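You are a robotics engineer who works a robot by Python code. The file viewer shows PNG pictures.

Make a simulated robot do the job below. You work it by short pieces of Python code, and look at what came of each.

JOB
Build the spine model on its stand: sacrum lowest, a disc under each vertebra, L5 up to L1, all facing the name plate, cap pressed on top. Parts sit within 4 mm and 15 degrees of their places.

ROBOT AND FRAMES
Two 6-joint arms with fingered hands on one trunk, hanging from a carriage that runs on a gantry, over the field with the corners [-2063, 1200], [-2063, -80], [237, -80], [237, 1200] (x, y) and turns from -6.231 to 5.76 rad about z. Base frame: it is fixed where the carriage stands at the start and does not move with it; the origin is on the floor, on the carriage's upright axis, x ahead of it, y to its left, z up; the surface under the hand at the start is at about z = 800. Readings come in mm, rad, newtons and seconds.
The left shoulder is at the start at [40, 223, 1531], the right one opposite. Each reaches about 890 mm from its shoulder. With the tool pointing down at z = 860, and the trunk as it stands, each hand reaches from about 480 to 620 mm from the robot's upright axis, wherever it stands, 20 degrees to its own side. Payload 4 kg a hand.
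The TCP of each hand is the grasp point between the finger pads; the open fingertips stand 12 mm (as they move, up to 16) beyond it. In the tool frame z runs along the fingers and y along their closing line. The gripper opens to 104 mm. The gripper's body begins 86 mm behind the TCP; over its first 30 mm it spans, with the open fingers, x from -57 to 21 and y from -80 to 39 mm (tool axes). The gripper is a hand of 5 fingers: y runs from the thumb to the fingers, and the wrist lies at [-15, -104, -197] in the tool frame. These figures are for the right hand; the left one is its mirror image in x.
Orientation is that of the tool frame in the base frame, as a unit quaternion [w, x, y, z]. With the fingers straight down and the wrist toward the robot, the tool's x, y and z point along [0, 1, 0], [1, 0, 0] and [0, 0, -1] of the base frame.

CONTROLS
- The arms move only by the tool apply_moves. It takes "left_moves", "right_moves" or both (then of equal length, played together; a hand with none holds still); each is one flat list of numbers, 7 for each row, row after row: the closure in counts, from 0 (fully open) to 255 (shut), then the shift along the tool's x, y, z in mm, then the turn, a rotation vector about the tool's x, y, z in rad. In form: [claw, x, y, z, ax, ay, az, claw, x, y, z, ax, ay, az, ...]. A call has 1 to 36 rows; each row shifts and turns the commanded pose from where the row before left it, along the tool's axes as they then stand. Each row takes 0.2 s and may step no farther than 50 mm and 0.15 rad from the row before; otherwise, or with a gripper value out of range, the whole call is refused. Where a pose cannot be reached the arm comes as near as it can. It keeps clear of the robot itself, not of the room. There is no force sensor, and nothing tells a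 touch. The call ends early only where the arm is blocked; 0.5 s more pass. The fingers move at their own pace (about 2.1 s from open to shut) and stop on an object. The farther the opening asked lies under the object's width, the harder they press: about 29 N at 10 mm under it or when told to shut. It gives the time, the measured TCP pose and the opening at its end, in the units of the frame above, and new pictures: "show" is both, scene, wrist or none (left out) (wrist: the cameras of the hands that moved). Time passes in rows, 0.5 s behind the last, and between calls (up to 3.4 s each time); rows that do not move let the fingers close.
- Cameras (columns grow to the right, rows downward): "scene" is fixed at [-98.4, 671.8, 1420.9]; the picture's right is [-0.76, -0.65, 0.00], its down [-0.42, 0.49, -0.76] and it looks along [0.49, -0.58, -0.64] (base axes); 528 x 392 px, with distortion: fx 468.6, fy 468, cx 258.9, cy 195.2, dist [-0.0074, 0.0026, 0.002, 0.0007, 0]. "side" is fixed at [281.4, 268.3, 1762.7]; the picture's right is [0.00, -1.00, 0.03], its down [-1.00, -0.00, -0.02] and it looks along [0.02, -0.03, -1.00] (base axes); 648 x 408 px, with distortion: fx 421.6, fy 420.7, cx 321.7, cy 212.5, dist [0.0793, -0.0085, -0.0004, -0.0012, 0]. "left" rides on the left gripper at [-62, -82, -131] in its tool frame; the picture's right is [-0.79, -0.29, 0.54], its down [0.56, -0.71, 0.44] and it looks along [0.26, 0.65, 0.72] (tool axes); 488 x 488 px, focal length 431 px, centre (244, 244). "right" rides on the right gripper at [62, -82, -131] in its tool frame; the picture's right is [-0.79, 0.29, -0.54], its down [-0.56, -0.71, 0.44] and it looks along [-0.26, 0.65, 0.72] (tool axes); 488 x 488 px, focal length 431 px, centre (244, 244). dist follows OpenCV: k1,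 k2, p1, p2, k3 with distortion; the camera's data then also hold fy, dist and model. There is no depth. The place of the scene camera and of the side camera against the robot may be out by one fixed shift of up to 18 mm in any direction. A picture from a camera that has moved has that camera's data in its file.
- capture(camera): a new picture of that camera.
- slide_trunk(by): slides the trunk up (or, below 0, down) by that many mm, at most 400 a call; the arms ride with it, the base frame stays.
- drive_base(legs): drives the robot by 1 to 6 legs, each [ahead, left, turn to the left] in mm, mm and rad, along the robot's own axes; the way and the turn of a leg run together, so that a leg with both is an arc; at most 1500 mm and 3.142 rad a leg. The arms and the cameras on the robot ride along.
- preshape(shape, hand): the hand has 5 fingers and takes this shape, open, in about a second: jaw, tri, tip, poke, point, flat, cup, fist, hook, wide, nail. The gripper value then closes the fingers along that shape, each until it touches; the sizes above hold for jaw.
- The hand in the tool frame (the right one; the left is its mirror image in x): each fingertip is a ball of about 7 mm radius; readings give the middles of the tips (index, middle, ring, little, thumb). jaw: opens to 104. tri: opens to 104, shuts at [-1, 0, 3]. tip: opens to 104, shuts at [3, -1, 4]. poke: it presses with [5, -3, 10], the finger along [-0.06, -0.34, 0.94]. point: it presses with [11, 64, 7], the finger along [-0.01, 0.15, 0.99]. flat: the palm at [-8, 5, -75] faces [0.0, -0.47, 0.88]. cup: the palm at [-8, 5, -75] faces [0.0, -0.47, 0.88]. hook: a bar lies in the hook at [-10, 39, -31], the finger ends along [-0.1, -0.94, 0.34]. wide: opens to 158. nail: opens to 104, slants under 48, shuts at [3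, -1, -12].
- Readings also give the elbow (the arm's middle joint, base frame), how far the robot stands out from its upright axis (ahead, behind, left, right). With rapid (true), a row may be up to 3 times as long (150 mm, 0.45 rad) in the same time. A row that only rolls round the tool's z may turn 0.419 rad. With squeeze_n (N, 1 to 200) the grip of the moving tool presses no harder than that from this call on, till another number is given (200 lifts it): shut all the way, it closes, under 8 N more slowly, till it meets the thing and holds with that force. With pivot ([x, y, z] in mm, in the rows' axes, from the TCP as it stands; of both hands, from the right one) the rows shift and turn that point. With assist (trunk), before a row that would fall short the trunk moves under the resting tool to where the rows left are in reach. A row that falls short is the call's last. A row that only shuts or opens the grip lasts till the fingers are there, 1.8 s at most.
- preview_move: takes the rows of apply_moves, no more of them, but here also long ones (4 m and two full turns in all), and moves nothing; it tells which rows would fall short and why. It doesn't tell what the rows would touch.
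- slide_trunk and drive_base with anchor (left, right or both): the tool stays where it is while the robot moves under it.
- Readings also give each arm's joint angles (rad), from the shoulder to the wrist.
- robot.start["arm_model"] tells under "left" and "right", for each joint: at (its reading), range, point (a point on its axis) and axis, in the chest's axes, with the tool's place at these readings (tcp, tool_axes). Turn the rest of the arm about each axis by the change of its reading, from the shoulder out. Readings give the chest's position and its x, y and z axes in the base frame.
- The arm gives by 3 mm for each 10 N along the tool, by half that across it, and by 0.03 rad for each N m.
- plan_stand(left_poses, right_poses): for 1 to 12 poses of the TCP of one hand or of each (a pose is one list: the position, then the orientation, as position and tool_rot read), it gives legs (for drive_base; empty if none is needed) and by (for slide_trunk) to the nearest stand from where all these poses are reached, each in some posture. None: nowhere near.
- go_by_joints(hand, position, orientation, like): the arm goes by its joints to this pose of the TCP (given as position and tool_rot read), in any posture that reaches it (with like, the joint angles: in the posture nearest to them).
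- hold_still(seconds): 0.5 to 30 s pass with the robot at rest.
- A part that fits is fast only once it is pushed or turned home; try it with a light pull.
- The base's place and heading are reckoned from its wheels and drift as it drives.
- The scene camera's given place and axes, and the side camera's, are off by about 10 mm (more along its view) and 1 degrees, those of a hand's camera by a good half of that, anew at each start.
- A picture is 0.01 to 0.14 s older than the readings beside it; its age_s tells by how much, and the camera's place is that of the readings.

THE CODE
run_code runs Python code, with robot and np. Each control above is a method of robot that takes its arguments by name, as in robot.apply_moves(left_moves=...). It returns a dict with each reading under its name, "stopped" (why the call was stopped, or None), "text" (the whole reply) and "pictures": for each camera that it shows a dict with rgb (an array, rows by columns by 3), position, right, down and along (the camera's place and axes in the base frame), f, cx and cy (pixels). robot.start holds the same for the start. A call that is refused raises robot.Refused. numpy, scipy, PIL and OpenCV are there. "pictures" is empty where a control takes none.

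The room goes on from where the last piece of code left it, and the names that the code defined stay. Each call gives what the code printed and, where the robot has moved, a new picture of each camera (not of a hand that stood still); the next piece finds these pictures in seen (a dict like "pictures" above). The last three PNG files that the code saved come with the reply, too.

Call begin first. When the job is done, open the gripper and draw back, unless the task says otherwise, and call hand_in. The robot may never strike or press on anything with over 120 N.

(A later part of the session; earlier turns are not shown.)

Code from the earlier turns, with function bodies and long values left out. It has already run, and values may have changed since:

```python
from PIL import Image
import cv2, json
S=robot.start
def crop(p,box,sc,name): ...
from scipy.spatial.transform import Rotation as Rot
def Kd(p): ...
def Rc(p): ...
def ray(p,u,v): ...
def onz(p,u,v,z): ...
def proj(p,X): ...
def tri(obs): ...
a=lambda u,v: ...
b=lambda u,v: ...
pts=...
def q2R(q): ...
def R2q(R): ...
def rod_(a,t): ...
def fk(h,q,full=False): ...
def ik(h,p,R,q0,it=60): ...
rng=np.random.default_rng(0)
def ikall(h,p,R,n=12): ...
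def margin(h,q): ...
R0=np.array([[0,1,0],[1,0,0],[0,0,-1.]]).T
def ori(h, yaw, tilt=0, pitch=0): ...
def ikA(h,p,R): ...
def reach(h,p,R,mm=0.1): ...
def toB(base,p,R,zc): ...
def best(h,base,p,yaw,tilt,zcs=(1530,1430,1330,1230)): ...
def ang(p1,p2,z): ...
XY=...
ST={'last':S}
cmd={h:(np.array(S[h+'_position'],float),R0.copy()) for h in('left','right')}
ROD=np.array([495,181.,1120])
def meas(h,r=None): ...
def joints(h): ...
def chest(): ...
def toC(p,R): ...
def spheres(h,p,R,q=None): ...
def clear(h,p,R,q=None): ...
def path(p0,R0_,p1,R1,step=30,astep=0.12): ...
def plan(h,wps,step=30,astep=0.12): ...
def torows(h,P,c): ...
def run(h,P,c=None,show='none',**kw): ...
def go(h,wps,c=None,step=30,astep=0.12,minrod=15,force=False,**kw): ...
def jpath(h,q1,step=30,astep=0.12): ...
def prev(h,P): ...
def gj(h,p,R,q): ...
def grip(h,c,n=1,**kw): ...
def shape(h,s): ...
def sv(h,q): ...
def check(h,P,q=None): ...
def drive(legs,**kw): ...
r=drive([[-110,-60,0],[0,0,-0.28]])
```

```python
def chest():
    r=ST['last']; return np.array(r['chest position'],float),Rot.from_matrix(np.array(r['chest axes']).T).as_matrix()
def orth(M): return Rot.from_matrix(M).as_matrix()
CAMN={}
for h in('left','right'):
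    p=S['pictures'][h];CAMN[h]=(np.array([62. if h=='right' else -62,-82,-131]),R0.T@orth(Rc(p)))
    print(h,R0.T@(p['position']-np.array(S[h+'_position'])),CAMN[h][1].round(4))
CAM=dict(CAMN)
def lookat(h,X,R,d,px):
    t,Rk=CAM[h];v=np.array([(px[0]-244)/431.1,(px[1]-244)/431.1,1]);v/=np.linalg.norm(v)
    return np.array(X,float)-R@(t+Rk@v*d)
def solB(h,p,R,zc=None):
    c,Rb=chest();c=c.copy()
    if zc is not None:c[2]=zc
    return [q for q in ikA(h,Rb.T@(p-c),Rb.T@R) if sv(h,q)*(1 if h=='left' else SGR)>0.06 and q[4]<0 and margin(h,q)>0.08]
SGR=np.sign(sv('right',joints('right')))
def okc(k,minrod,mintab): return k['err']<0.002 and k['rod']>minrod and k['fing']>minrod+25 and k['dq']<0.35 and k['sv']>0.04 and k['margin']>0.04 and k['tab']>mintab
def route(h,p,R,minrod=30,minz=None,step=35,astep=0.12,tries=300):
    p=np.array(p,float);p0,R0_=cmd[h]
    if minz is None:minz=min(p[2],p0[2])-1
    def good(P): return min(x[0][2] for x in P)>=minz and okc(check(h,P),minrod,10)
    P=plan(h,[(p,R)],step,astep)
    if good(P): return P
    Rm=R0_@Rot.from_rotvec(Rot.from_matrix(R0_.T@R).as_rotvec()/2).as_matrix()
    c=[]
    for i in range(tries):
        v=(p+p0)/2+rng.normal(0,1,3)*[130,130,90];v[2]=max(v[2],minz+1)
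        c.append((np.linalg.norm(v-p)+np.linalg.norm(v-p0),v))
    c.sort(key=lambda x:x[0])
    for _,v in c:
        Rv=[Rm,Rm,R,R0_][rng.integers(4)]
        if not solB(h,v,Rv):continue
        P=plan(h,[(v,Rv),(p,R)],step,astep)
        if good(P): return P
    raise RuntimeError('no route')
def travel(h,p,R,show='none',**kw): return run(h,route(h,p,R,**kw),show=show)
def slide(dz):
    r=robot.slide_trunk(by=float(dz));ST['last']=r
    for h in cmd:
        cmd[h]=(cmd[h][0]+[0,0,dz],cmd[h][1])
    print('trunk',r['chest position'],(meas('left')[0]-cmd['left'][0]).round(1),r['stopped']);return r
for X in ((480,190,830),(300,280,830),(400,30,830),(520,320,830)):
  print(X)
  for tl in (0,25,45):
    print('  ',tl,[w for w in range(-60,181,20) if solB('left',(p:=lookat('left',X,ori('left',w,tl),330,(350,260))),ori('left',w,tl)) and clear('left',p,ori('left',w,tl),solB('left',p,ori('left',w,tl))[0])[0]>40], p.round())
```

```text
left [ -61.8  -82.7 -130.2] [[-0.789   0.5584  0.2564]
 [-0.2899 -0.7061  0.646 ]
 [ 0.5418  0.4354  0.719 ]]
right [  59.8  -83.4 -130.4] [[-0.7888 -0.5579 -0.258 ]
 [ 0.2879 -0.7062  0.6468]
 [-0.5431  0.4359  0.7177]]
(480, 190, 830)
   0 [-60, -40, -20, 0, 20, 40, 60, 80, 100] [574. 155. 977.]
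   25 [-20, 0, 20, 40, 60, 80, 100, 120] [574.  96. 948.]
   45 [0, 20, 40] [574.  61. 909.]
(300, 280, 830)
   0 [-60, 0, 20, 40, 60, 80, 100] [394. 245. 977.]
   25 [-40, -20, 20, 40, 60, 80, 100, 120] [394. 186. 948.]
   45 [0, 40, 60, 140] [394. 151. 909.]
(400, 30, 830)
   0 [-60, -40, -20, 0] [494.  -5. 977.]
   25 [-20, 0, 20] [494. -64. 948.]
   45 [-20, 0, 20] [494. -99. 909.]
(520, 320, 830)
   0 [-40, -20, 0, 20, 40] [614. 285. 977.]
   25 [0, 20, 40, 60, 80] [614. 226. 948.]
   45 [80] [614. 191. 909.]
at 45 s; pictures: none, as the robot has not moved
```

```python
V=[]
def snap(h='left',tag=None):
    r=robot.capture(camera=h);p=r['pictures'][h] if 'pictures' in r else r
    if h in('left','right'):
        p=dict(p);p['tcp']=meas(h);p['cmd']=cmd[h];p['hand']=h;p['tag']=tag;V.append(p)
    return p
def sheet(ps,name='a.png',cols=3,sc=1):
    ims=[(p['rgb'] if isinstance(p,dict) else p) for p in ps]
    H=max(i.shape[0] for i in ims);W=max(i.shape[1] for i in ims)
    o=np.zeros((H*((len(ims)+cols-1)//cols),W*min(cols,len(ims)),3),np.uint8)
    for k,i in enumerate(ims): o[k//cols*H:k//cols*H+i.shape[0],k%cols*W:k%cols*W+i.shape[1]]=i
    if sc!=1:o=cv2.resize(o,None,fx=sc,fy=sc,interpolation=cv2.INTER_CUBIC)
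    Image.fromarray(o).save(name)
views=[((520,320,830),40,25,380),((520,320,830),0,0,360),((300,280,830),0,0,380),((300,280,830),60,25,380),((300,250,830),100,10,380),((330,160,830),20,25,360),((400,30,830),0,10,380),((400,30,830),-40,0,380),((480,150,830),-20,0,450)]
for X,w,tl,d in views:
    R=ori('left',w,tl);p=lookat('left',X,R,d,(350,260))
    try:
        if not solB('left',p,R): print('unreach',X,w);continue
        travel('left',p,R,minrod=40);snap(tag=(X,w,tl))
    except RuntimeError as e: print(X,w,e)
sheet(V)
for p in V:
    t,R=p['tcp'];print((R.T@(p['position']-t)).round(1),(Rot.from_matrix(CAMN['left'][1].T@R.T@Rc(p)).as_rotvec()*1000).round(1))
```

```text
left at [357.9 324.  988.2] err [-0.3 -1.7 -0. ] [-2. -1.  3.] open 103.6 t 47.5
left at [ 412.1  351.7 1001.2] err [ 1.7 -1.3 -1.2] [ 1.  1. -0.] open 103.6 t 49.5
unreach (300, 280, 830) 0
left at [147.6 229.1 985.2] err [ 1.6 -0.9 -3. ] [ 1. -2.  2.] open 103.6 t 51.9
unreach (300, 250, 830) 100
left at [193.1 218.8 969.7] err [ 1.3 -0.2 -2.6] [-0. -2. -5.] open 103.6 t 53.4
left at [ 279.5   91.8 1012.3] err [-0.2 -1.9  1.4] [ 0.  1. -2.] open 103.6 t 55.5
left at [ 329.7  129.  1018.7] err [ 1.7 -2.3 -0.5] [-3. -4. -4.] open 103.6 t 57.1
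left at [ 340.5  227.8 1079.9] err [-0.2 -0.2  1.7] [-4. -1.  1.] open 103.6 t 58.4
[ -60.4  -81.5 -130.7] [ 0.5 -2.7 -0.1]
[ -60.5  -83.2 -130.8] [ 3.  -0.2 -3.2]
[ -61.2  -83.1 -130. ] [ 3.  -2.4 -0.2]
[ -62.8  -82.2 -131.4] [ 3.6 -1.7 -0.6]
[ -61.3  -80.8 -128.7] [-1.4 -1.4 -0. ]
[ -61.8  -84.1 -130.7] [-1.3 -2.6  0. ]
[ -62.7  -82.  -130.5] [ 2.3 -2.1 -0. ]
at 58 s; pictures: scene, left, side, a.png
```

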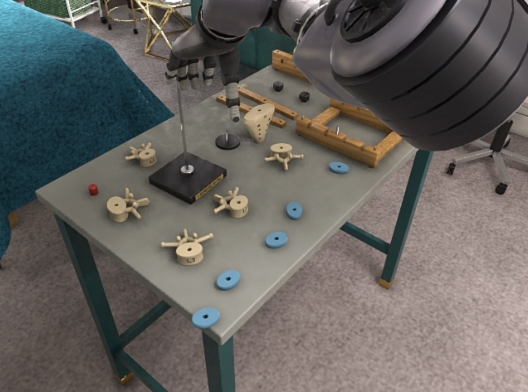

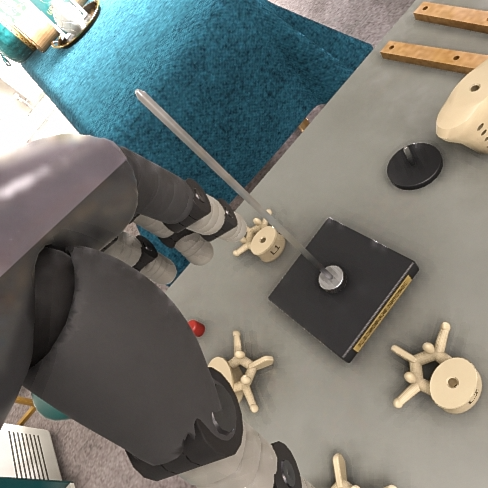

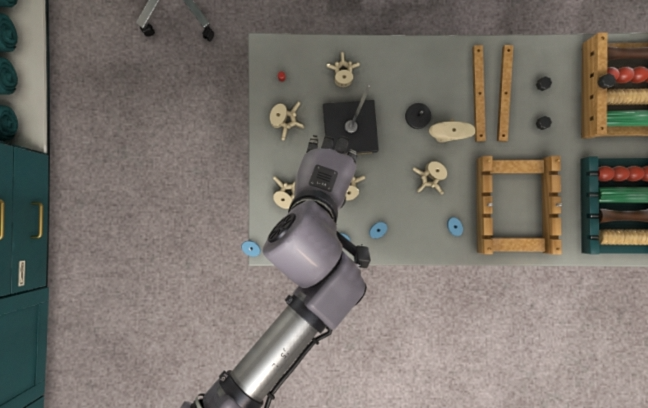

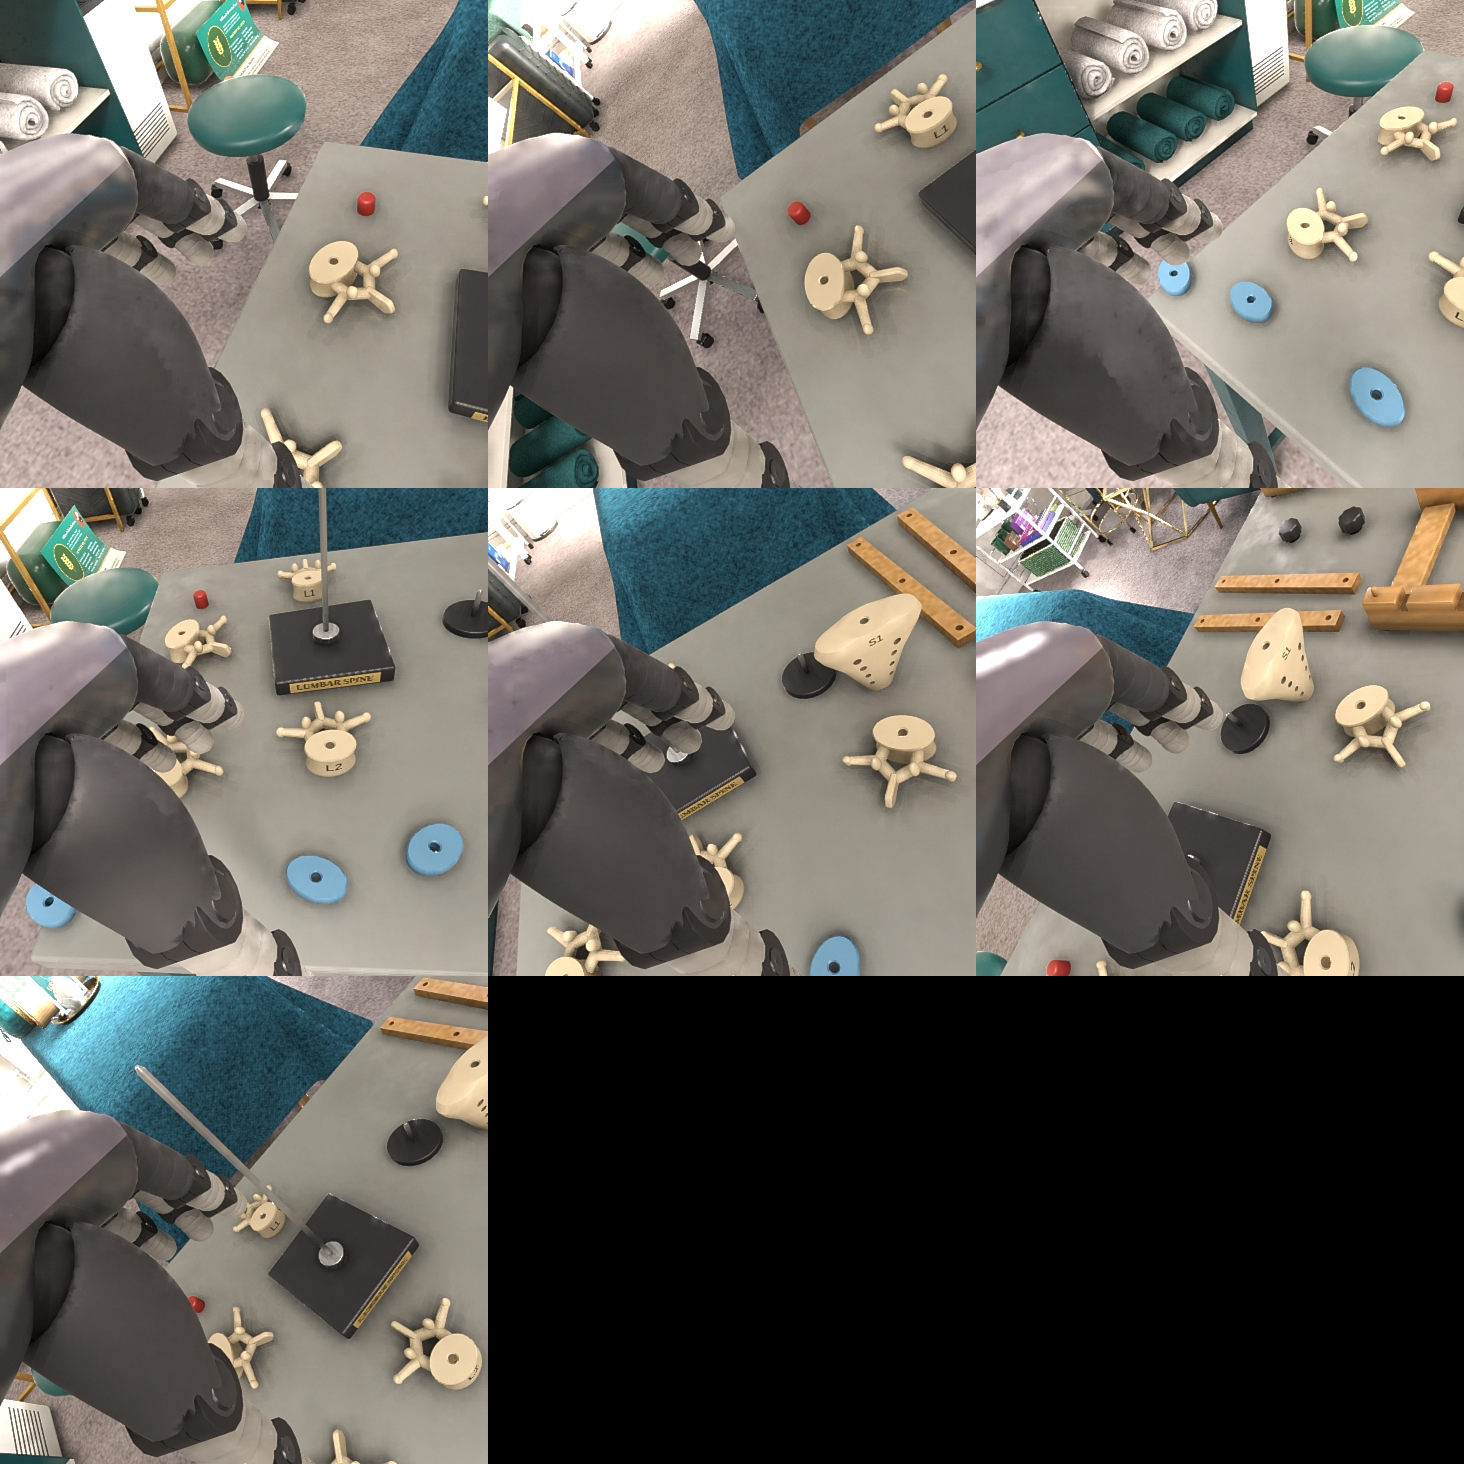

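```python
def rep(r):
    t,R=meas('left',r);s=''
    if r['pictures'].get('left'):
        p=r['pictures']['left'];Rt=Rc(p)@CAMN['left'][1].T;tt=p['position']-Rt@CAMN['left'][0]
        s=f"cam-> {(tt-cmd['left'][0]).round(1)} {(Rot.from_matrix(Rt@cmd['left'][1].T).as_rotvec()*1000).round(1)}"
    print(r['time'],(t-cmd['left'][0]).round(1),(Rot.from_matrix(R@cmd['left'][1].T).as_rotvec()*1000).round(1),s,r['left_joint angles'],r['chest position'])
r=robot.capture(camera='left');print(r.keys())
ST['verb']=False
rep(robot.hold_still(seconds=1));rep(grip('left',0,show='wrist'));rep(grip('left',0,show='wrist'))
p0_,R_=cmd['left']
for d in ((0,0,20),(0,0,0),(0,20,0),(0,0,0),(-20,0,0),(0,0,0),(0,0,-20),(0,0,0)):
    print(d);rep(go('left',[(p0_+d,R_)],show='wrist',step=10));rep(grip('left',0,show='wrist'));rep(grip('left',0,n=5,show='wrist'))
```

```text
dict_keys(['stopped', 'text', 'taken', 'pictures'])
59.4 [-0.2  0.1  1.6] [-3.3 -2.3 -1.9]  [-0.59, 0.866, 0.0, 2.169, 0.391, -0.822, 0.518] [-108.4, -60.2, 1531.4]
59.6 [-0.2  0.1  1.6] [-3.3 -2.3 -1.9] cam-> [-0.2 -0.6  1.4] [-2.9 -4.  -0.5] [-0.59, 0.866, 0.0, 2.169, 0.391, -0.822, 0.517] [-108.4, -60.2, 1531.4]
59.9 [-0.2  0.1  1.6] [-3.3 -2.3 -1.9] cam-> [-0.2 -0.6  1.4] [-2.8 -3.9 -0.6] [-0.59, 0.866, 0.0, 2.169, 0.391, -0.822, 0.517] [-108.4, -60.2, 1531.4]
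(0, 0, 20)
60.7 [0.2 1.  2.1] [-0.5 -2.8 -1.9] cam-> [0.9 0.8 0.3] [-4.  -4.4 -0.2] [-0.649, 1.0, 0.0, 2.21, 0.365, -0.784, 0.67] [-108.4, -60.1, 1531.4]
61.0 [0.4 1.  1.9] [-0.5 -2.8 -1.9] cam-> [1.1 0.8 0.1] [-4.5 -4.2 -0.5] [-0.649, 0.998, 0.0, 2.208, 0.367, -0.782, 0.668] [-108.4, -60.2, 1531.4]
62.1 [0.4 1.  1.8] [-3.3 -2.3 -1.9] cam-> [ 1.1  0.8 -0. ] [-4.5 -4.3 -0.6] [-0.649, 0.998, 0.0, 2.208, 0.367, -0.784, 0.668] [-108.4, -60.2, 1531.4]
(0, 0, 0)
63.0 [ 1.  -0.1  0.7] [-6.1 -1.8 -1.9] cam-> [ 1.4 -0.8  0.3] [-3.  -4.1  0.1] [-0.583, 0.859, 0.0, 2.166, 0.394, -0.826, 0.508] [-108.4, -60.1, 1531.4]
63.2 [ 1.  -0.1  0.6] [-3.3 -2.3 -1.9] cam-> [ 1.3 -0.8  0.2] [-2.7 -4.   0.4] [-0.583, 0.859, 0.0, 2.166, 0.394, -0.826, 0.508] [-108.4, -60.2, 1531.4]
64.3 [ 0.9 -0.1  0.6] [-3.3 -2.3 -1.9] cam-> [ 1.3 -0.8  0.3] [-2.7 -4.1  0.5] [-0.585, 0.859, 0.0, 2.166, 0.394, -0.826, 0.508] [-108.4, -60.2, 1531.4]
(0, 20, 0)
65.2 [ 0.1 -0.2  1.1] [-6.1 -1.8 -1.9] cam-> [-0.7 -0.4  1.3] [-3.7 -2.7 -1.1] [-0.682, 1.005, 0.0, 2.136, 0.363, -0.688, 0.658] [-108.4, -60.3, 1531.4]
65.5 [-0.  -0.   1.2] [-3.3 -2.3 -1.9] cam-> [-0.8 -0.2  1.6] [-3.3 -2.6 -1.1] [-0.684, 1.007, 0.0, 2.136, 0.361, -0.688, 0.661] [-108.4, -60.2, 1531.4]
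66.6 [-0.  -0.   1.2] [-3.3 -2.3 -1.9] cam-> [-0.8 -0.3  1.5] [-3.3 -2.6 -1. ] [-0.684, 1.007, 0.0, 2.136, 0.363, -0.688, 0.66] [-108.4, -60.2, 1531.4]
(0, 0, 0)
67.5 [ 1.4 -1.   0.8] [-3.3 -2.3 -1.9] cam-> [ 2.3 -0.4  0.1] [-4.  -4.1 -0.5] [-0.581, 0.853, 0.0, 2.166, 0.394, -0.829, 0.501] [-108.4, -60.2, 1531.5]
67.8 [ 0.9 -1.2  0.8] [-3.3 -2.3 -1.9] cam-> [ 1.8 -0.6  0.1] [-4.  -4.2  0. ] [-0.581, 0.853, 0.0, 2.166, 0.393, -0.829, 0.503] [-108.4, -60.2, 1531.4]
68.9 [ 0.9 -1.1  0.8] [-3.3 -2.3 -1.9] cam-> [ 1.7 -0.6  0.1] [-4.  -4.   0.1] [-0.583, 0.853, 0.0, 2.166, 0.393, -0.829, 0.504] [-108.4, -60.2, 1531.4]
(-20, 0, 0)
69.7 [-0.   1.1  0.5] [-3.8 -5.1 -1.9] cam-> [ 0.5  0.1 -0.4] [-2.  -5.5 -1. ] [-0.677, 0.894, 0.0, 2.199, 0.316, -0.773, 0.599] [-108.5, -60.2, 1531.4]
70.0 [0.2 1.1 0.5] [-3.3 -2.3 -1.9] cam-> [ 0.6  0.2 -0.4] [-2.3 -4.5 -1.1] [-0.675, 0.895, 0.0, 2.199, 0.319, -0.775, 0.599] [-108.4, -60.2, 1531.4]
71.1 [0.3 1.1 0.5] [-3.3 -2.3 -1.9] cam-> [ 0.7  0.2 -0.5] [-2.2 -4.2 -1.2] [-0.675, 0.895, 0.0, 2.199, 0.319, -0.775, 0.597] [-108.4, -60.2, 1531.4]
(0, 0, 0)
71.9 [-0.1 -0.8 -1.1] [-6.1 -1.8 -1.9] cam-> [ 0.1 -1.3 -1.8] [-4.3 -4.3 -1.4] [-0.585, 0.852, 0.0, 2.166, 0.393, -0.826, 0.501] [-108.4, -60.3, 1531.4]
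72.2 [-0.  -0.7 -0.9] [-3.3 -2.3 -1.9] cam-> [ 0.1 -1.3 -1.5] [-3.7 -5.3 -1.1] [-0.585, 0.852, 0.0, 2.166, 0.389, -0.826, 0.503] [-108.4, -60.2, 1531.4]
73.3 [-0.2 -0.7 -0.9] [-3.3 -2.3 -1.9] cam-> [-0.1 -1.3 -1.6] [-3.8 -5.3 -0.9] [-0.586, 0.852, 0.0, 2.166, 0.389, -0.826, 0.503] [-108.4, -60.2, 1531.4]
(0, 0, -20)
74.1 [-0.2  0.8  0.5] [-6.1 -1.8 -1.9] cam-> [ 0.1 -0.6 -0.4] [-2.3 -1.7 -1.4] [-0.548, 0.764, 0.0, 2.115, 0.4, -0.831, 0.401] [-108.5, -60.3, 1531.4]
74.4 [-0.1  0.8  0.8] [-3.3 -2.3 -1.9] cam-> [ 0.1 -0.6 -0.1] [-2.1 -2.2 -1.1] [-0.548, 0.764, 0.0, 2.115, 0.4, -0.831, 0.403] [-108.4, -60.2, 1531.4]
75.5 [-0.1  0.8  1. ] [-3.3 -2.3 -1.9] cam-> [ 0.1 -0.6  0.1] [-2.  -2.3 -1. ] [-0.548, 0.764, 0.0, 2.115, 0.4, -0.831, 0.403] [-108.4, -60.2, 1531.4]
(0, 0, 0)
76.4 [0.9 0.4 0.6] [-3.3 -2.3 -0.8] cam-> [ 0.1 -0.3  0.2] [-2.9 -4.3  0.5] [-0.585, 0.855, 0.0, 2.168, 0.389, -0.827, 0.506] [-108.4, -60.3, 1531.4]
76.6 [0.8 0.5 0.6] [-2.1 -3.9 -3.6] cam-> [ 0.  -0.3  0.2] [-3.2 -4.1  0.3] [-0.585, 0.855, 0.0, 2.168, 0.391, -0.827, 0.506] [-108.4, -60.2, 1531.4]
77.7 [0.8 0.6 0.6] [-2.1 -3.9 -3.6] cam-> [ 0.2 -0.3  0.2] [-3.1 -4.1 -0. ] [-0.585, 0.855, 0.0, 2.168, 0.391, -0.827, 0.506] [-108.4, -60.2, 1531.4]
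at 78 s; pictures: scene, side
```

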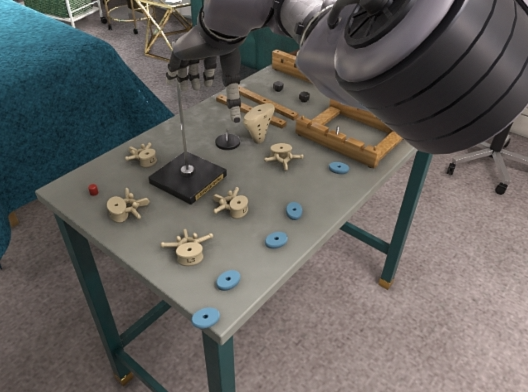

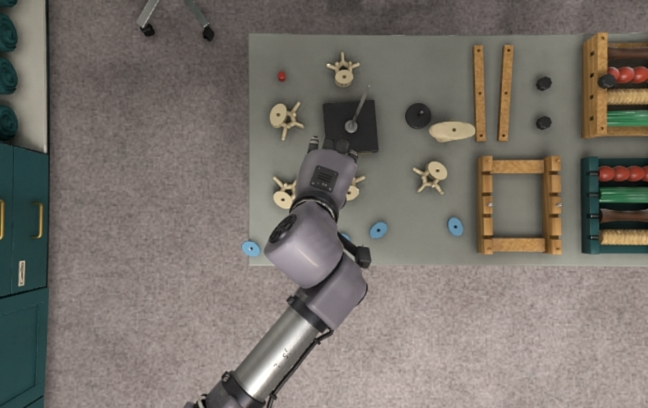

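```python
ST['verb']=True
n0=len(V)
views=[((495,181,1116),0,30,260,(330,280)),((495,181,1116),45,30,260,(330,280)),((495,181,1116),90,30,240,(300,300)),((450,230,830),90,25,400,(360,260)),((330,260,830),100,25,350,(380,260)),((290,200,830),60,10,360,(380,260)),
((260,330,830),20,10,330,(350,260)),((330,20,830),-20,10,380,(350,260)),((450,20,850),20,20,380,(380,260)),((520,250,830),-40,0,450,(350,260))]
for X,w,tl,d,px in views:
    R=ori('left',w,tl);p=lookat('left',X,R,d,px)
    try:
        if not solB('left',p,R): print('unreach',X,w,p.round());continue
        travel('left',p,R,minrod=35);snap(tag=(X,w,tl))
    except RuntimeError as e: print(X,w,e)
sheet(V[n0:])
```

```text
unreach (495, 181, 1116) 0 [ 443.  247. 1180.]
left at [ 409.7  190.6 1181.6] err [-1.6  0.1  1.5] [-5. -2.  0.] open 103.6 t 80.4
left at [ 455.7  140.2 1170.9] err [ 2.4 -0.8 -0.3] [-5. -2.  5.] open 103.6 t 82.2
unreach (450, 230, 830) 90 [ 328.  103. 1004.]
unreach (330, 260, 830) 100 [228. 146. 963.]
unreach (290, 200, 830) 60 [169. 155. 998.]
unreach (260, 330, 830) 20 [151. 355. 969.]
left at [ 241.   120.6 1011.1] err [ 2.2 -0.4  0.2] [-3. -5.  7.] open 103.6 t 86.0
left at [ 307.3   90.8 1019.2] err [-0.2 -0.9  1.7] [-5. -0.  6.] open 103.6 t 87.6
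left at [ 417.2  369.8 1076.8] err [ 1.4 -1.2 -1.4] [-5. -4.  3.] open 103.6 t 90.9
at 91 s; pictures: scene, left, side, a.png
```

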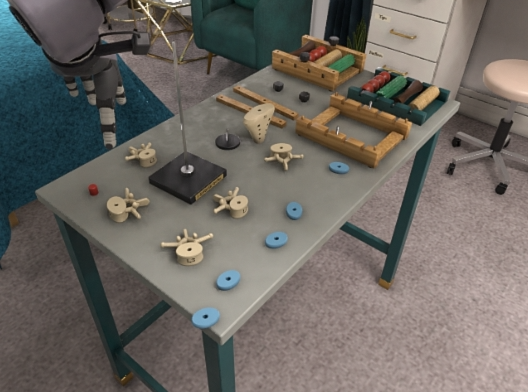

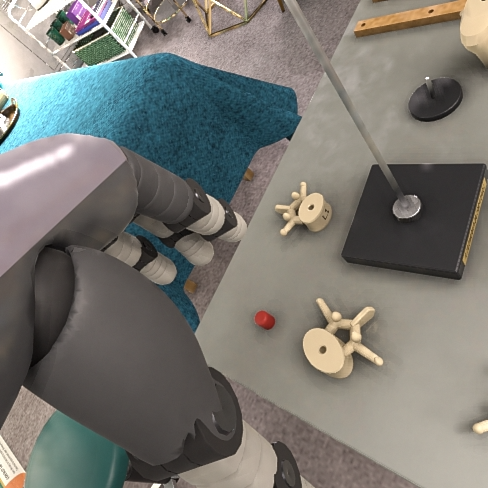

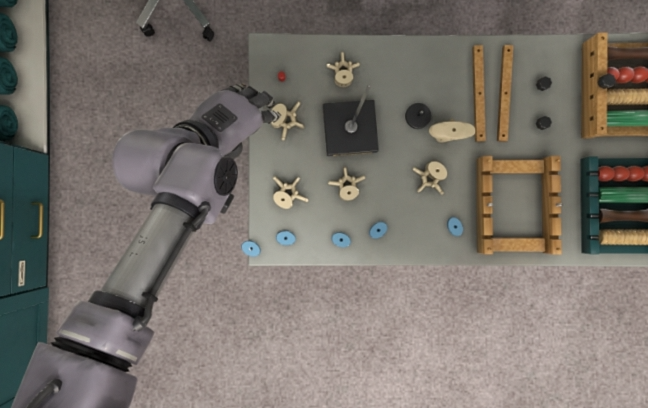

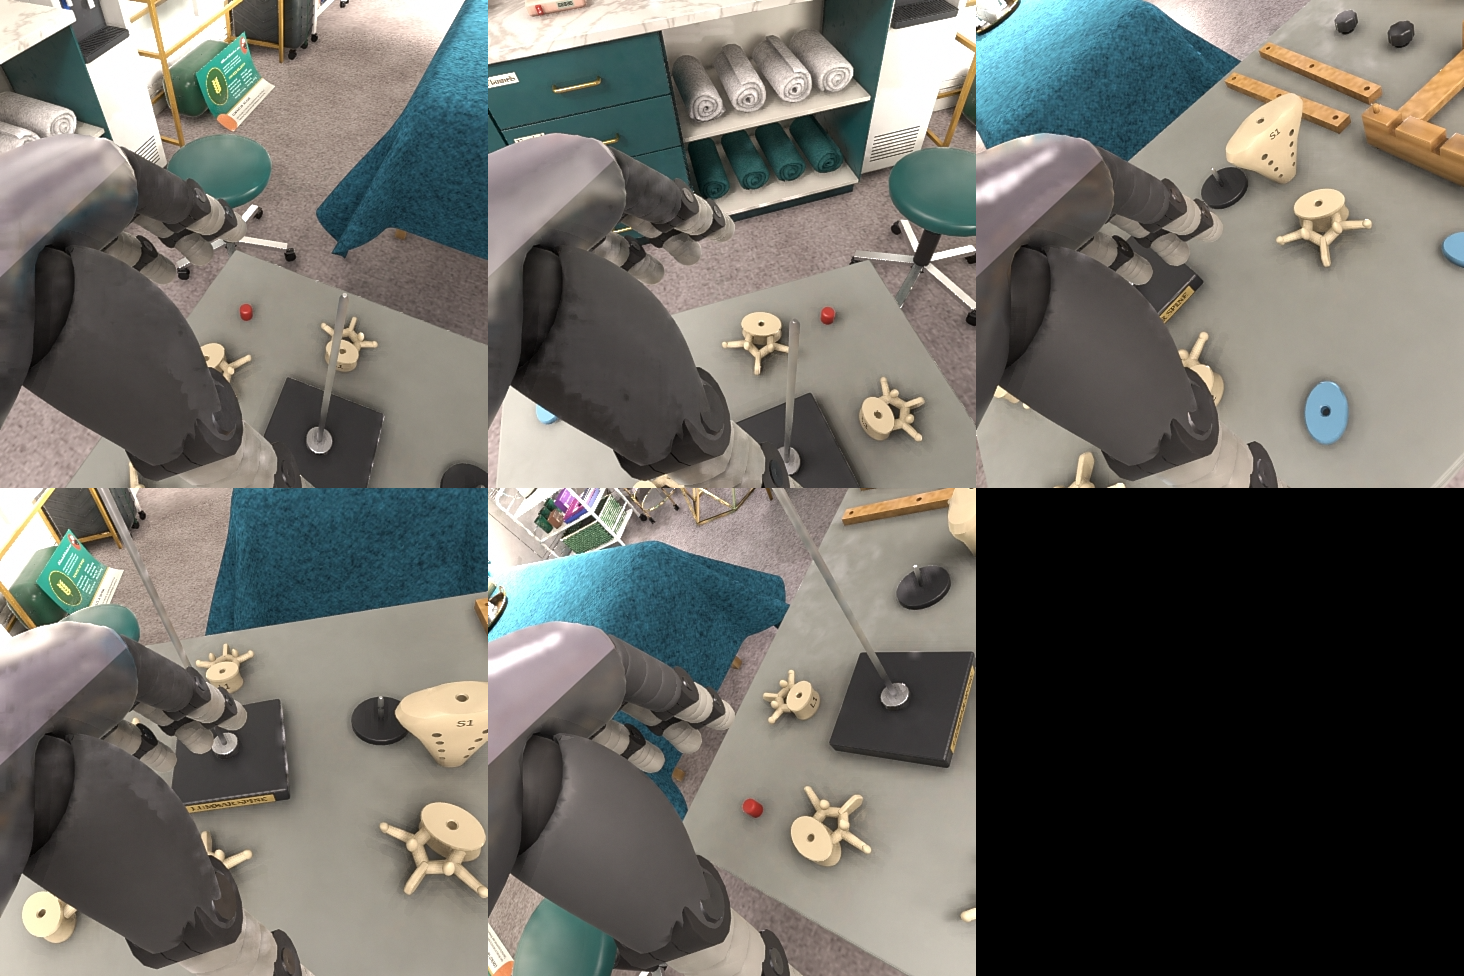

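```python
from scipy.optimize import least_squares
from scipy import ndimage as ndi
def hole(p,u,v,r=9,fr=0.8,dbg=None):
    im=p['rgb'].astype(np.float32);s=6
    M=np.array([[1/s,0,u-r],[0,1/s,v-r]],np.float32)
    c=cv2.warpAffine(im,M,(2*r*s+1,2*r*s+1),flags=cv2.INTER_CUBIC|cv2.WARP_INVERSE_MAP,borderMode=cv2.BORDER_REPLICATE)
    g=c.mean(2);bg=np.percentile(g,65);lo=np.percentile(g[r*s//2:-r*s//2,r*s//2:-r*s//2],4)
    m=g<bg-(bg-lo)*0.35;lab,n=ndi.label(m)
    bestk=None
    for k in range(1,n+1):
        ys,xs=np.where(lab==k)
        if len(xs)<60:continue
        d=np.hypot(xs.mean()-r*s,ys.mean()-r*s)
        if bestk is None or d<bestk[0]:bestk=(d,xs,ys)
    if bestk is None:return None
    hull=cv2.convexHull(np.stack([bestk[1],bestk[2]],1).astype(np.int32));mo=cv2.moments(hull);x,y=mo['m10']/mo['m00'],mo['m01']/mo['m00']
    if dbg is not None:
        c=np.clip(c,0,255).astype(np.uint8).copy();cv2.polylines(c,[hull],True,(255,0,0),1);dbg.append(c)
    return u-r+x/s,v-r+y/s
seeds={0:{'vB':(333,261)},1:{'vB':(335,280),'vA':(439,114)},2:{'vB':(427,118),'vC':(329,226),'d1':(198,273),'d2':(275,299),'d3':(400,394)},
3:{'vB':(181,147),'vA':(307,91),'vD':(331,257),'d3':(316,389),'d4':(434,359),'d2':(49,414)},4:{'sac':(375,133),'vE':(415,244),'d4':(345,479)},
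5:{'sac':(290,157),'vE':(385,217),'vD':(350,475)},6:{'sac':(474,88),'vD':(453,382),'vA':(262,240)},7:{'vA':(342,351)},8:{'vB':(273,323),'vA':(389,414)},
9:{'vE':(343,202),'d4':(349,411)},10:{'vA':(222,183),'sac':(461,210),'vE':(452,337),'vC':(41,425)},11:{'vA':(311,207),'vB':(322,350)}}
dbg=[];OBS=[]
for i in seeds:
    for k,(u,v) in seeds[i].items():
        x=hole(V[i],u,v,dbg=dbg);OBS.append((i,k,*x))
sheet(dbg,'a.png',cols=12)
tips=[]
for i,(u,v) in {6:(138,92),7:(345,295),8:(307,321)}.items():
    tips.append(cv2.resize(V[i]['rgb'][v-15:v+25,u-20:u+20],None,fx=12,fy=12,interpolation=cv2.INTER_CUBIC))
sheet(tips,'b.png')
for k in XY:
    o=[(V[i],u,v) for i,kk,u,v in OBS if kk==k]
    if len(o)>1: X,e=tri(o);print(k,X.round(1),np.round(e,1))
```

```text
vA [611.2 186.2 813.6] [2.4 6.6 2.7 2.8 2.5 2.9 3.9]
vB [525.9 337.1 813.7] [0.2 4.6 4.5 5.  2.4 5. ]
vC [331.2 325.  817.9] [1.7 1.7]
vD [339.5 178.3 827.6] [3.9 2.3 1.9]
vE [397.2 -27.2 810.4] [1.2 2.  2.2 1. ]
sac [475.6 -44.1 872.9] [0.4 2.  2.2 2.7]
d2 [  74.9  115.6 1219.3] [6.4 6.4]
d3 [240.8 192.9 791.3] [0.5 0.5]
d4 [255.4 108.5 810.1] [0.8 0.4 0.4]
at 91 s; pictures: a.png, b.png
```

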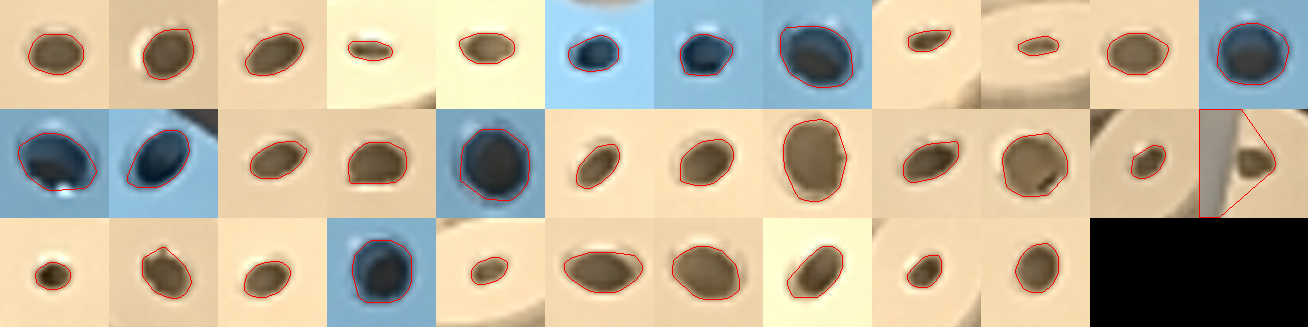

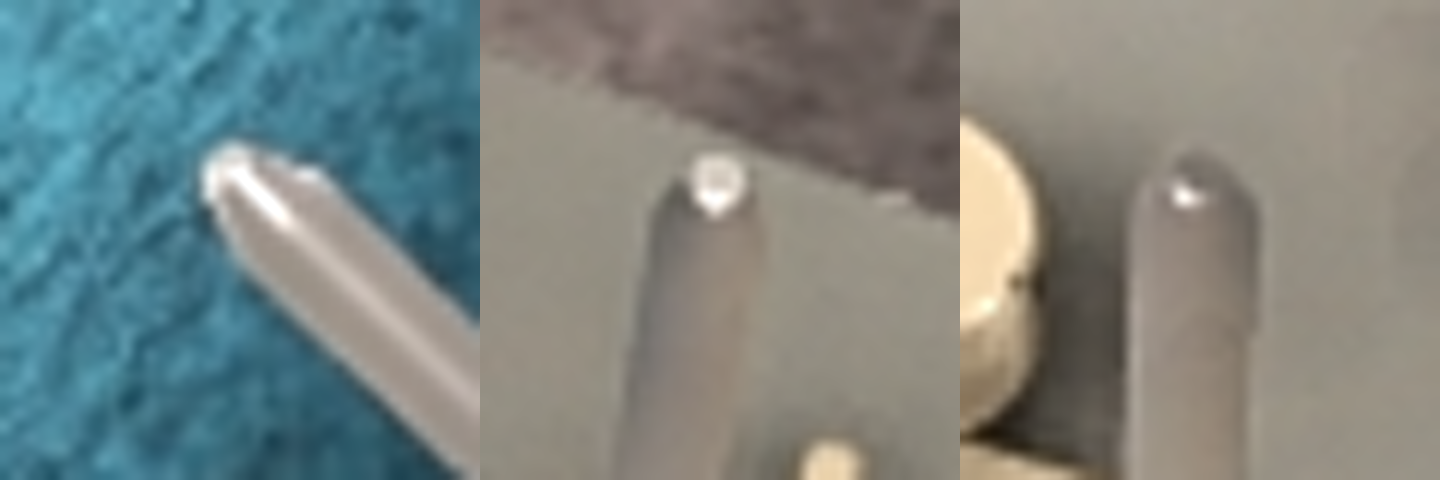

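```python
OBS=[o for o in OBS if not(o[0]==7 and o[1]=='vA')]
OBS+=[(6,'tip',138-20+228/12-.5,92-15+172/12-.5),(7,'tip',345-20+238/12-.5,295-15+180/12-.5),(8,'tip',307-20+232/12-.5,321-15+175/12-.5)]
FOBS=[]
for k,(u,v) in pts.items():
    if k in('cap','pin','tabcorner') or k.startswith('base') or k=='rodbase':continue
    FOBS.append(('side',k,*hole(*a(*u),r=3)));FOBS.append(('scene',k,*hole(*b(*v),r=3)))
FOBS+=[('side','tip',368.5,85.5),('scene','tip',172.8,41.3)]
def toolpose(p):
    h=p['hand'];Rt=orth(Rc(p))@CAMN[h][1].T;tt=p['position']-Rt@CAMN[h][0]
    return (tt*0.4+p['tcp'][0]*0.6),Rt
def mk(p,t,R):
    q=dict(p);q['position']=t;q['right'],q['down'],q['along']=R.T;return q
def handpic(p,cam=None,dp=None):
    t,R=toolpose(p);ct,cR=cam or CAM[p['hand']]
    if dp is not None:t=t+dp[:3];R=Rot.from_rotvec(dp[3:]).as_matrix()@R
    return mk(p,t+R@ct,R@cR)
def fixpic(n,x):
    p=S['pictures'][n];return mk(p,p['position']+x[:3],Rot.from_rotvec(x[3:]).as_matrix()@orth(Rc(p)))
def pj(p,X):
    Xc=(X-p['position'])@Rc(p);x=Xc[:2]/Xc[2]
    if 'dist' in p: return proj(p,X)[0]
    return np.array([p['cx'],p['cy']])+p['f']*x
def BA(OBS,FOBS,X0,pp=0.0):
    names=sorted({o[1] for o in OBS+FOBS});vi=sorted({o[0] for o in OBS})
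    def un(x):
        cam=(CAMN['left'][0]+x[:3],CAMN['left'][1]@Rot.from_rotvec(x[3:6]).as_matrix())
        fx={'side':fixpic('side',x[6:12]),'scene':fixpic('scene',x[12:18])}
        X={n:x[19+3*i:22+3*i] for i,n in enumerate(names)};o=19+3*len(names)
        pv={i:handpic(V[i],cam,x[o+6*j:o+6*j+6]) for j,i in enumerate(vi)}
        for p in pv.values():p['f']=431.1*(1+x[18])
        return cam,fx,X,pv,x[o:].reshape(-1,6)
    def f(x):
        cam,fx,X,pv,d=un(x)
        r=[(pj(pv[i],X[k])-(u+pp,v+pp))/0.35 for i,k,u,v in OBS]+[(pj(fx[n],X[k])-(u,v))/0.3 for n,k,u,v in FOBS]
        return np.r_[np.ravel(r),(d/[.6,.6,.6,.0012,.0012,.0012]).ravel(),x[:3]/6,x[3:6]/.012,x[6:9]/18,x[9:12]/.02,x[12:15]/18,x[15:18]/.02,x[18]/0.003]
    x0=np.r_[np.zeros(19),np.ravel([X0[n] for n in names]),np.zeros(6*len(vi))]
    s=least_squares(f,x0,loss='soft_l1',x_scale='jac');cov=np.linalg.inv(s.jac.T@s.jac)
    print('cost',s.cost,len(OBS),'cam',s.x[:6].round(4),'sd',np.sqrt(np.diag(cov))[:6].round(4),'f',s.x[18],'side',s.x[6:12].round(3),'scene',s.x[12:18].round(3))
    cam,fx,X,pv,d=un(s.x);print('max res',np.abs(s.fun[:2*len(OBS)]).max()*.35,'pose rms',d.std(0).round(4))
    for i,n in enumerate(names):print(n,X[n].round(1),np.sqrt(np.diag(cov))[19+3*i:22+3*i].round(1))
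    return cam,fx,X,pv
X0={k:np.array([*XY[k],820.]) for k in XY};X0['tip']=np.array([495,175,1100.])
cam,FX,X,PV=BA(OBS,FOBS,X0)
```

```text
cost 383.5752620554295 36 cam [-3.5290e+00 -5.2430e-01 -2.6719e+00  7.0000e-04 -1.6600e-02 -1.0500e-02] sd [9.0060e-01 1.0692e+00 2.0017e+00 1.9000e-03 2.1000e-03 1.6000e-03] f -0.00041372127438597865 side [-5.5210e+00  2.0610e+00  1.9119e+01  1.0000e-03 -4.0000e-03  1.0000e-03] scene [-2.3484e+01  1.5141e+01  1.9830e+01  3.0000e-03  1.9000e-02 -5.0000e-03]
max res 99.70442929654742 pose rms [2.246e-01 2.223e-01 2.105e-01 2.000e-04 2.000e-04 3.000e-04]
d1 [217.1 401.8 806.4] [0.8 0.8 2.3]
d2 [239.7 323.7 807.5] [1.2 0.9 2.5]
d3 [236.8 194.9 807.5] [0.8 0.5 2.3]
d4 [259.3 108.9 807.7] [0.8 0.5 2.2]
d5 [267.8 -69.6 808. ] [1.1 1.3 2.6]
sac [476.6 -40.9 882.8] [1.2 0.7 2.2]
tip [ 496.2  174.3 1108.6] [0.8 0.5 1.9]
vA [609.8 190.  823.6] [1.  0.5 2.2]
vB [522.4 339.5 823.2] [0.9 0.5 2.2]
vC [328.7 328.5 823.1] [0.8 0.6 2.2]
vD [345.2 178.3 823.3] [0.8 0.4 2.2]
vE [396.2 -23.6 824.1] [1.  0.6 2.3]
at 91 s; pictures: none, as the robot has not moved
```

```python
keep=[]
for o in OBS:
    e=pj(PV[o[0]],X[o[1]])-o[2:]
    if np.abs(e).max()>1.0:print(o,e.round(1))
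    if np.abs(e).max()<3:keep.append(o)
for o in FOBS:
    e=pj(FX[o[0]],X[o[1]])-o[2:]
    if np.abs(e).max()>0.6:print(o,e.round(1))
for k in X: print(k,pj(PV[3],X[k]).round())
cam,FX,X,PV=BA(keep,FOBS,X)
cam,FX,X,PV=BA(keep,FOBS,X,0.5)
```

```text
(2, 'd2', 274.4546373640944, 299.1256298064174) [-2.5 -0.1]
(3, 'd2', 48.34261306532663, 413.41859296482414) [ 99.7 -28.3]
d1 [ 47. 414.]
d2 [148. 385.]
d3 [316. 389.]
d4 [435. 359.]
d5 [716. 344.]
sac [581.  80.]
tip [ 314. -257.]
vA [307.  90.]
vB [181. 145.]
vC [158. 280.]
vD [330. 257.]
vE [569. 197.]
cost 11.007562044967276 35 cam [-3.4778e+00 -4.4180e-01 -2.8860e+00  5.0000e-04 -1.6200e-02 -1.0600e-02] sd [8.8670e-01 1.0562e+00 1.9851e+00 1.8000e-03 2.1000e-03 1.6000e-03] f -0.00039078188344463216 side [-5.5900e+00  2.5300e+00  1.8101e+01  0.0000e+00 -4.0000e-03  1.0000e-03] scene [-2.2889e+01  1.4843e+01  2.0118e+01  4.0000e-03  1.9000e-02 -6.0000e-03]
max res 0.21064550868300103 pose rms [2.594e-01 2.116e-01 1.330e-01 2.000e-04 3.000e-04 3.000e-04]
d1 [217.4 401.7 806.4] [0.8 0.8 2.3]
d2 [241.6 322.5 806.3] [0.8 0.7 2.2]
d3 [236.9 194.9 807.2] [0.8 0.5 2.3]
d4 [259.3 108.8 807.4] [0.8 0.5 2.2]
d5 [268.1 -69.7 807.6] [1.1 1.3 2.6]
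sac [476.7 -41.  882.7] [1.2 0.7 2.2]
tip [ 496.1  174.4 1108.7] [0.8 0.5 1.9]
vA [609.8 189.9 823.6] [1.  0.5 2.2]
vB [522.4 339.5 823.3] [0.9 0.5 2.2]
vC [328.8 328.4 823.2] [0.8 0.6 2.1]
vD [345.3 178.3 823.2] [0.8 0.4 2.2]
vE [396.4 -23.7 823.9] [1.  0.7 2.3]
cost 11.49028395247144 35 cam [-3.5907e+00 -5.0480e-01 -3.0557e+00  1.3000e-03 -1.7300e-02 -1.0600e-02] sd [8.8870e-01 1.0589e+00 1.9865e+00 1.8000e-03 2.1000e-03 1.6000e-03] f -0.00020271403480173476 side [-5.4300e+00  2.2670e+00  1.8092e+01  1.0000e-03 -4.0000e-03  1.0000e-03] scene [-2.2954e+01  1.4562e+01  2.0363e+01  4.0000e-03  2.0000e-02 -5.0000e-03]
max res 0.236889169672736 pose rms [2.509e-01 2.139e-01 1.418e-01 2.000e-04 3.000e-04 3.000e-04]
d1 [217.3 401.7 806.4] [0.8 0.8 2.3]
d2 [241.5 322.4 806.3] [0.8 0.7 2.2]
d3 [236.9 194.9 807.3] [0.8 0.5 2.3]
d4 [259.3 108.9 807.5] [0.8 0.5 2.2]
d5 [268.1 -69.7 807.6] [1.1 1.3 2.6]
sac [476.7 -41.  882.7] [1.2 0.7 2.2]
tip [ 496.1  174.3 1108.8] [0.8 0.5 1.9]
vA [609.8 190.  823.6] [1.  0.5 2.2]
vB [522.4 339.5 823.3] [0.9 0.5 2.2]
vC [328.7 328.4 823.2] [0.8 0.6 2.2]
vD [345.3 178.3 823.2] [0.8 0.4 2.2]
vE [396.4 -23.7 823.9] [1.  0.7 2.3]
at 91 s; pictures: none, as the robot has not moved
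```

```python
keep.append((3,'d1',48.34,413.42))
cam,FX,X,PV=BA(keep,FOBS,X);CAM['left']=cam
def rect(p,C,half=50,s=4):
    g=(np.arange(-half*s,half*s+1))/s
    yy,xx=np.meshgrid(-g,-g)  # rows: -x, cols: -y
    W=np.stack([C[0]+xx,C[1]+yy,np.full(xx.shape,C[2])],-1).reshape(-1,3)
    if 'dist' in p: uv=proj(p,W)
    else:
        Xc=(W-p['position'])@Rc(p);uv=np.array([p['cx'],p['cy']])+p['f']*Xc[:,:2]/Xc[:,2:]
    uv=uv.reshape(*xx.shape,2).astype(np.float32)
    return cv2.remap(p['rgb'],uv[...,0],uv[...,1],cv2.INTER_CUBIC)
def grid(im,half,s,st=10):
    im=im.copy()
    for t in range(-half,half+1,st):
        for u in range(-half,half+1,st): cv2.circle(im,(int((t+half)*s),int((u+half)*s)),1,(255,0,0),-1)
    return im
L=[('vA',1),('vA',8),('vB',1),('vB',0),('vC',2),('vD',3),('vD',6),('vE',4),('vE',5),('sac',4),('sac',5),('d3',3)]
sheet([grid(rect(PV[i],X[k],60,4),60,4) for k,i in L],'a.png',cols=4)
```

```text
cost 11.022668717729271 36 cam [-3.4702e+00 -4.1300e-01 -2.9063e+00  4.0000e-04 -1.6100e-02 -1.0600e-02] sd [8.8480e-01 1.0434e+00 1.9810e+00 1.8000e-03 2.1000e-03 1.6000e-03] f -0.0003858924805839404 side [-5.6170e+00  2.5480e+00  1.8095e+01  0.0000e+00 -4.0000e-03  1.0000e-03] scene [-2.2942e+01  1.4828e+01  2.0119e+01  4.0000e-03  1.9000e-02 -5.0000e-03]
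max res 0.21300151781645127 pose rms [2.606e-01 2.111e-01 1.303e-01 2.000e-04 3.000e-04 3.000e-04]
d1 [217.4 401.7 806.3] [0.8 0.8 2.2]
d2 [241.6 322.5 806.2] [0.8 0.7 2.2]
d3 [236.9 194.9 807.2] [0.8 0.5 2.3]
d4 [259.3 108.8 807.4] [0.8 0.5 2.2]
d5 [268.1 -69.7 807.6] [1.1 1.3 2.6]
sac [476.7 -41.  882.7] [1.1 0.7 2.2]
tip [ 496.1  174.4 1108.7] [0.8 0.5 1.9]
vA [609.8 189.9 823.6] [1.  0.5 2.2]
vB [522.4 339.5 823.3] [0.9 0.5 2.2]
vC [328.8 328.4 823.1] [0.8 0.6 2.1]
vD [345.3 178.4 823.2] [0.8 0.4 2.2]
vE [396.4 -23.7 823.9] [1.  0.6 2.3]
at 91 s; pictures: a.png
```

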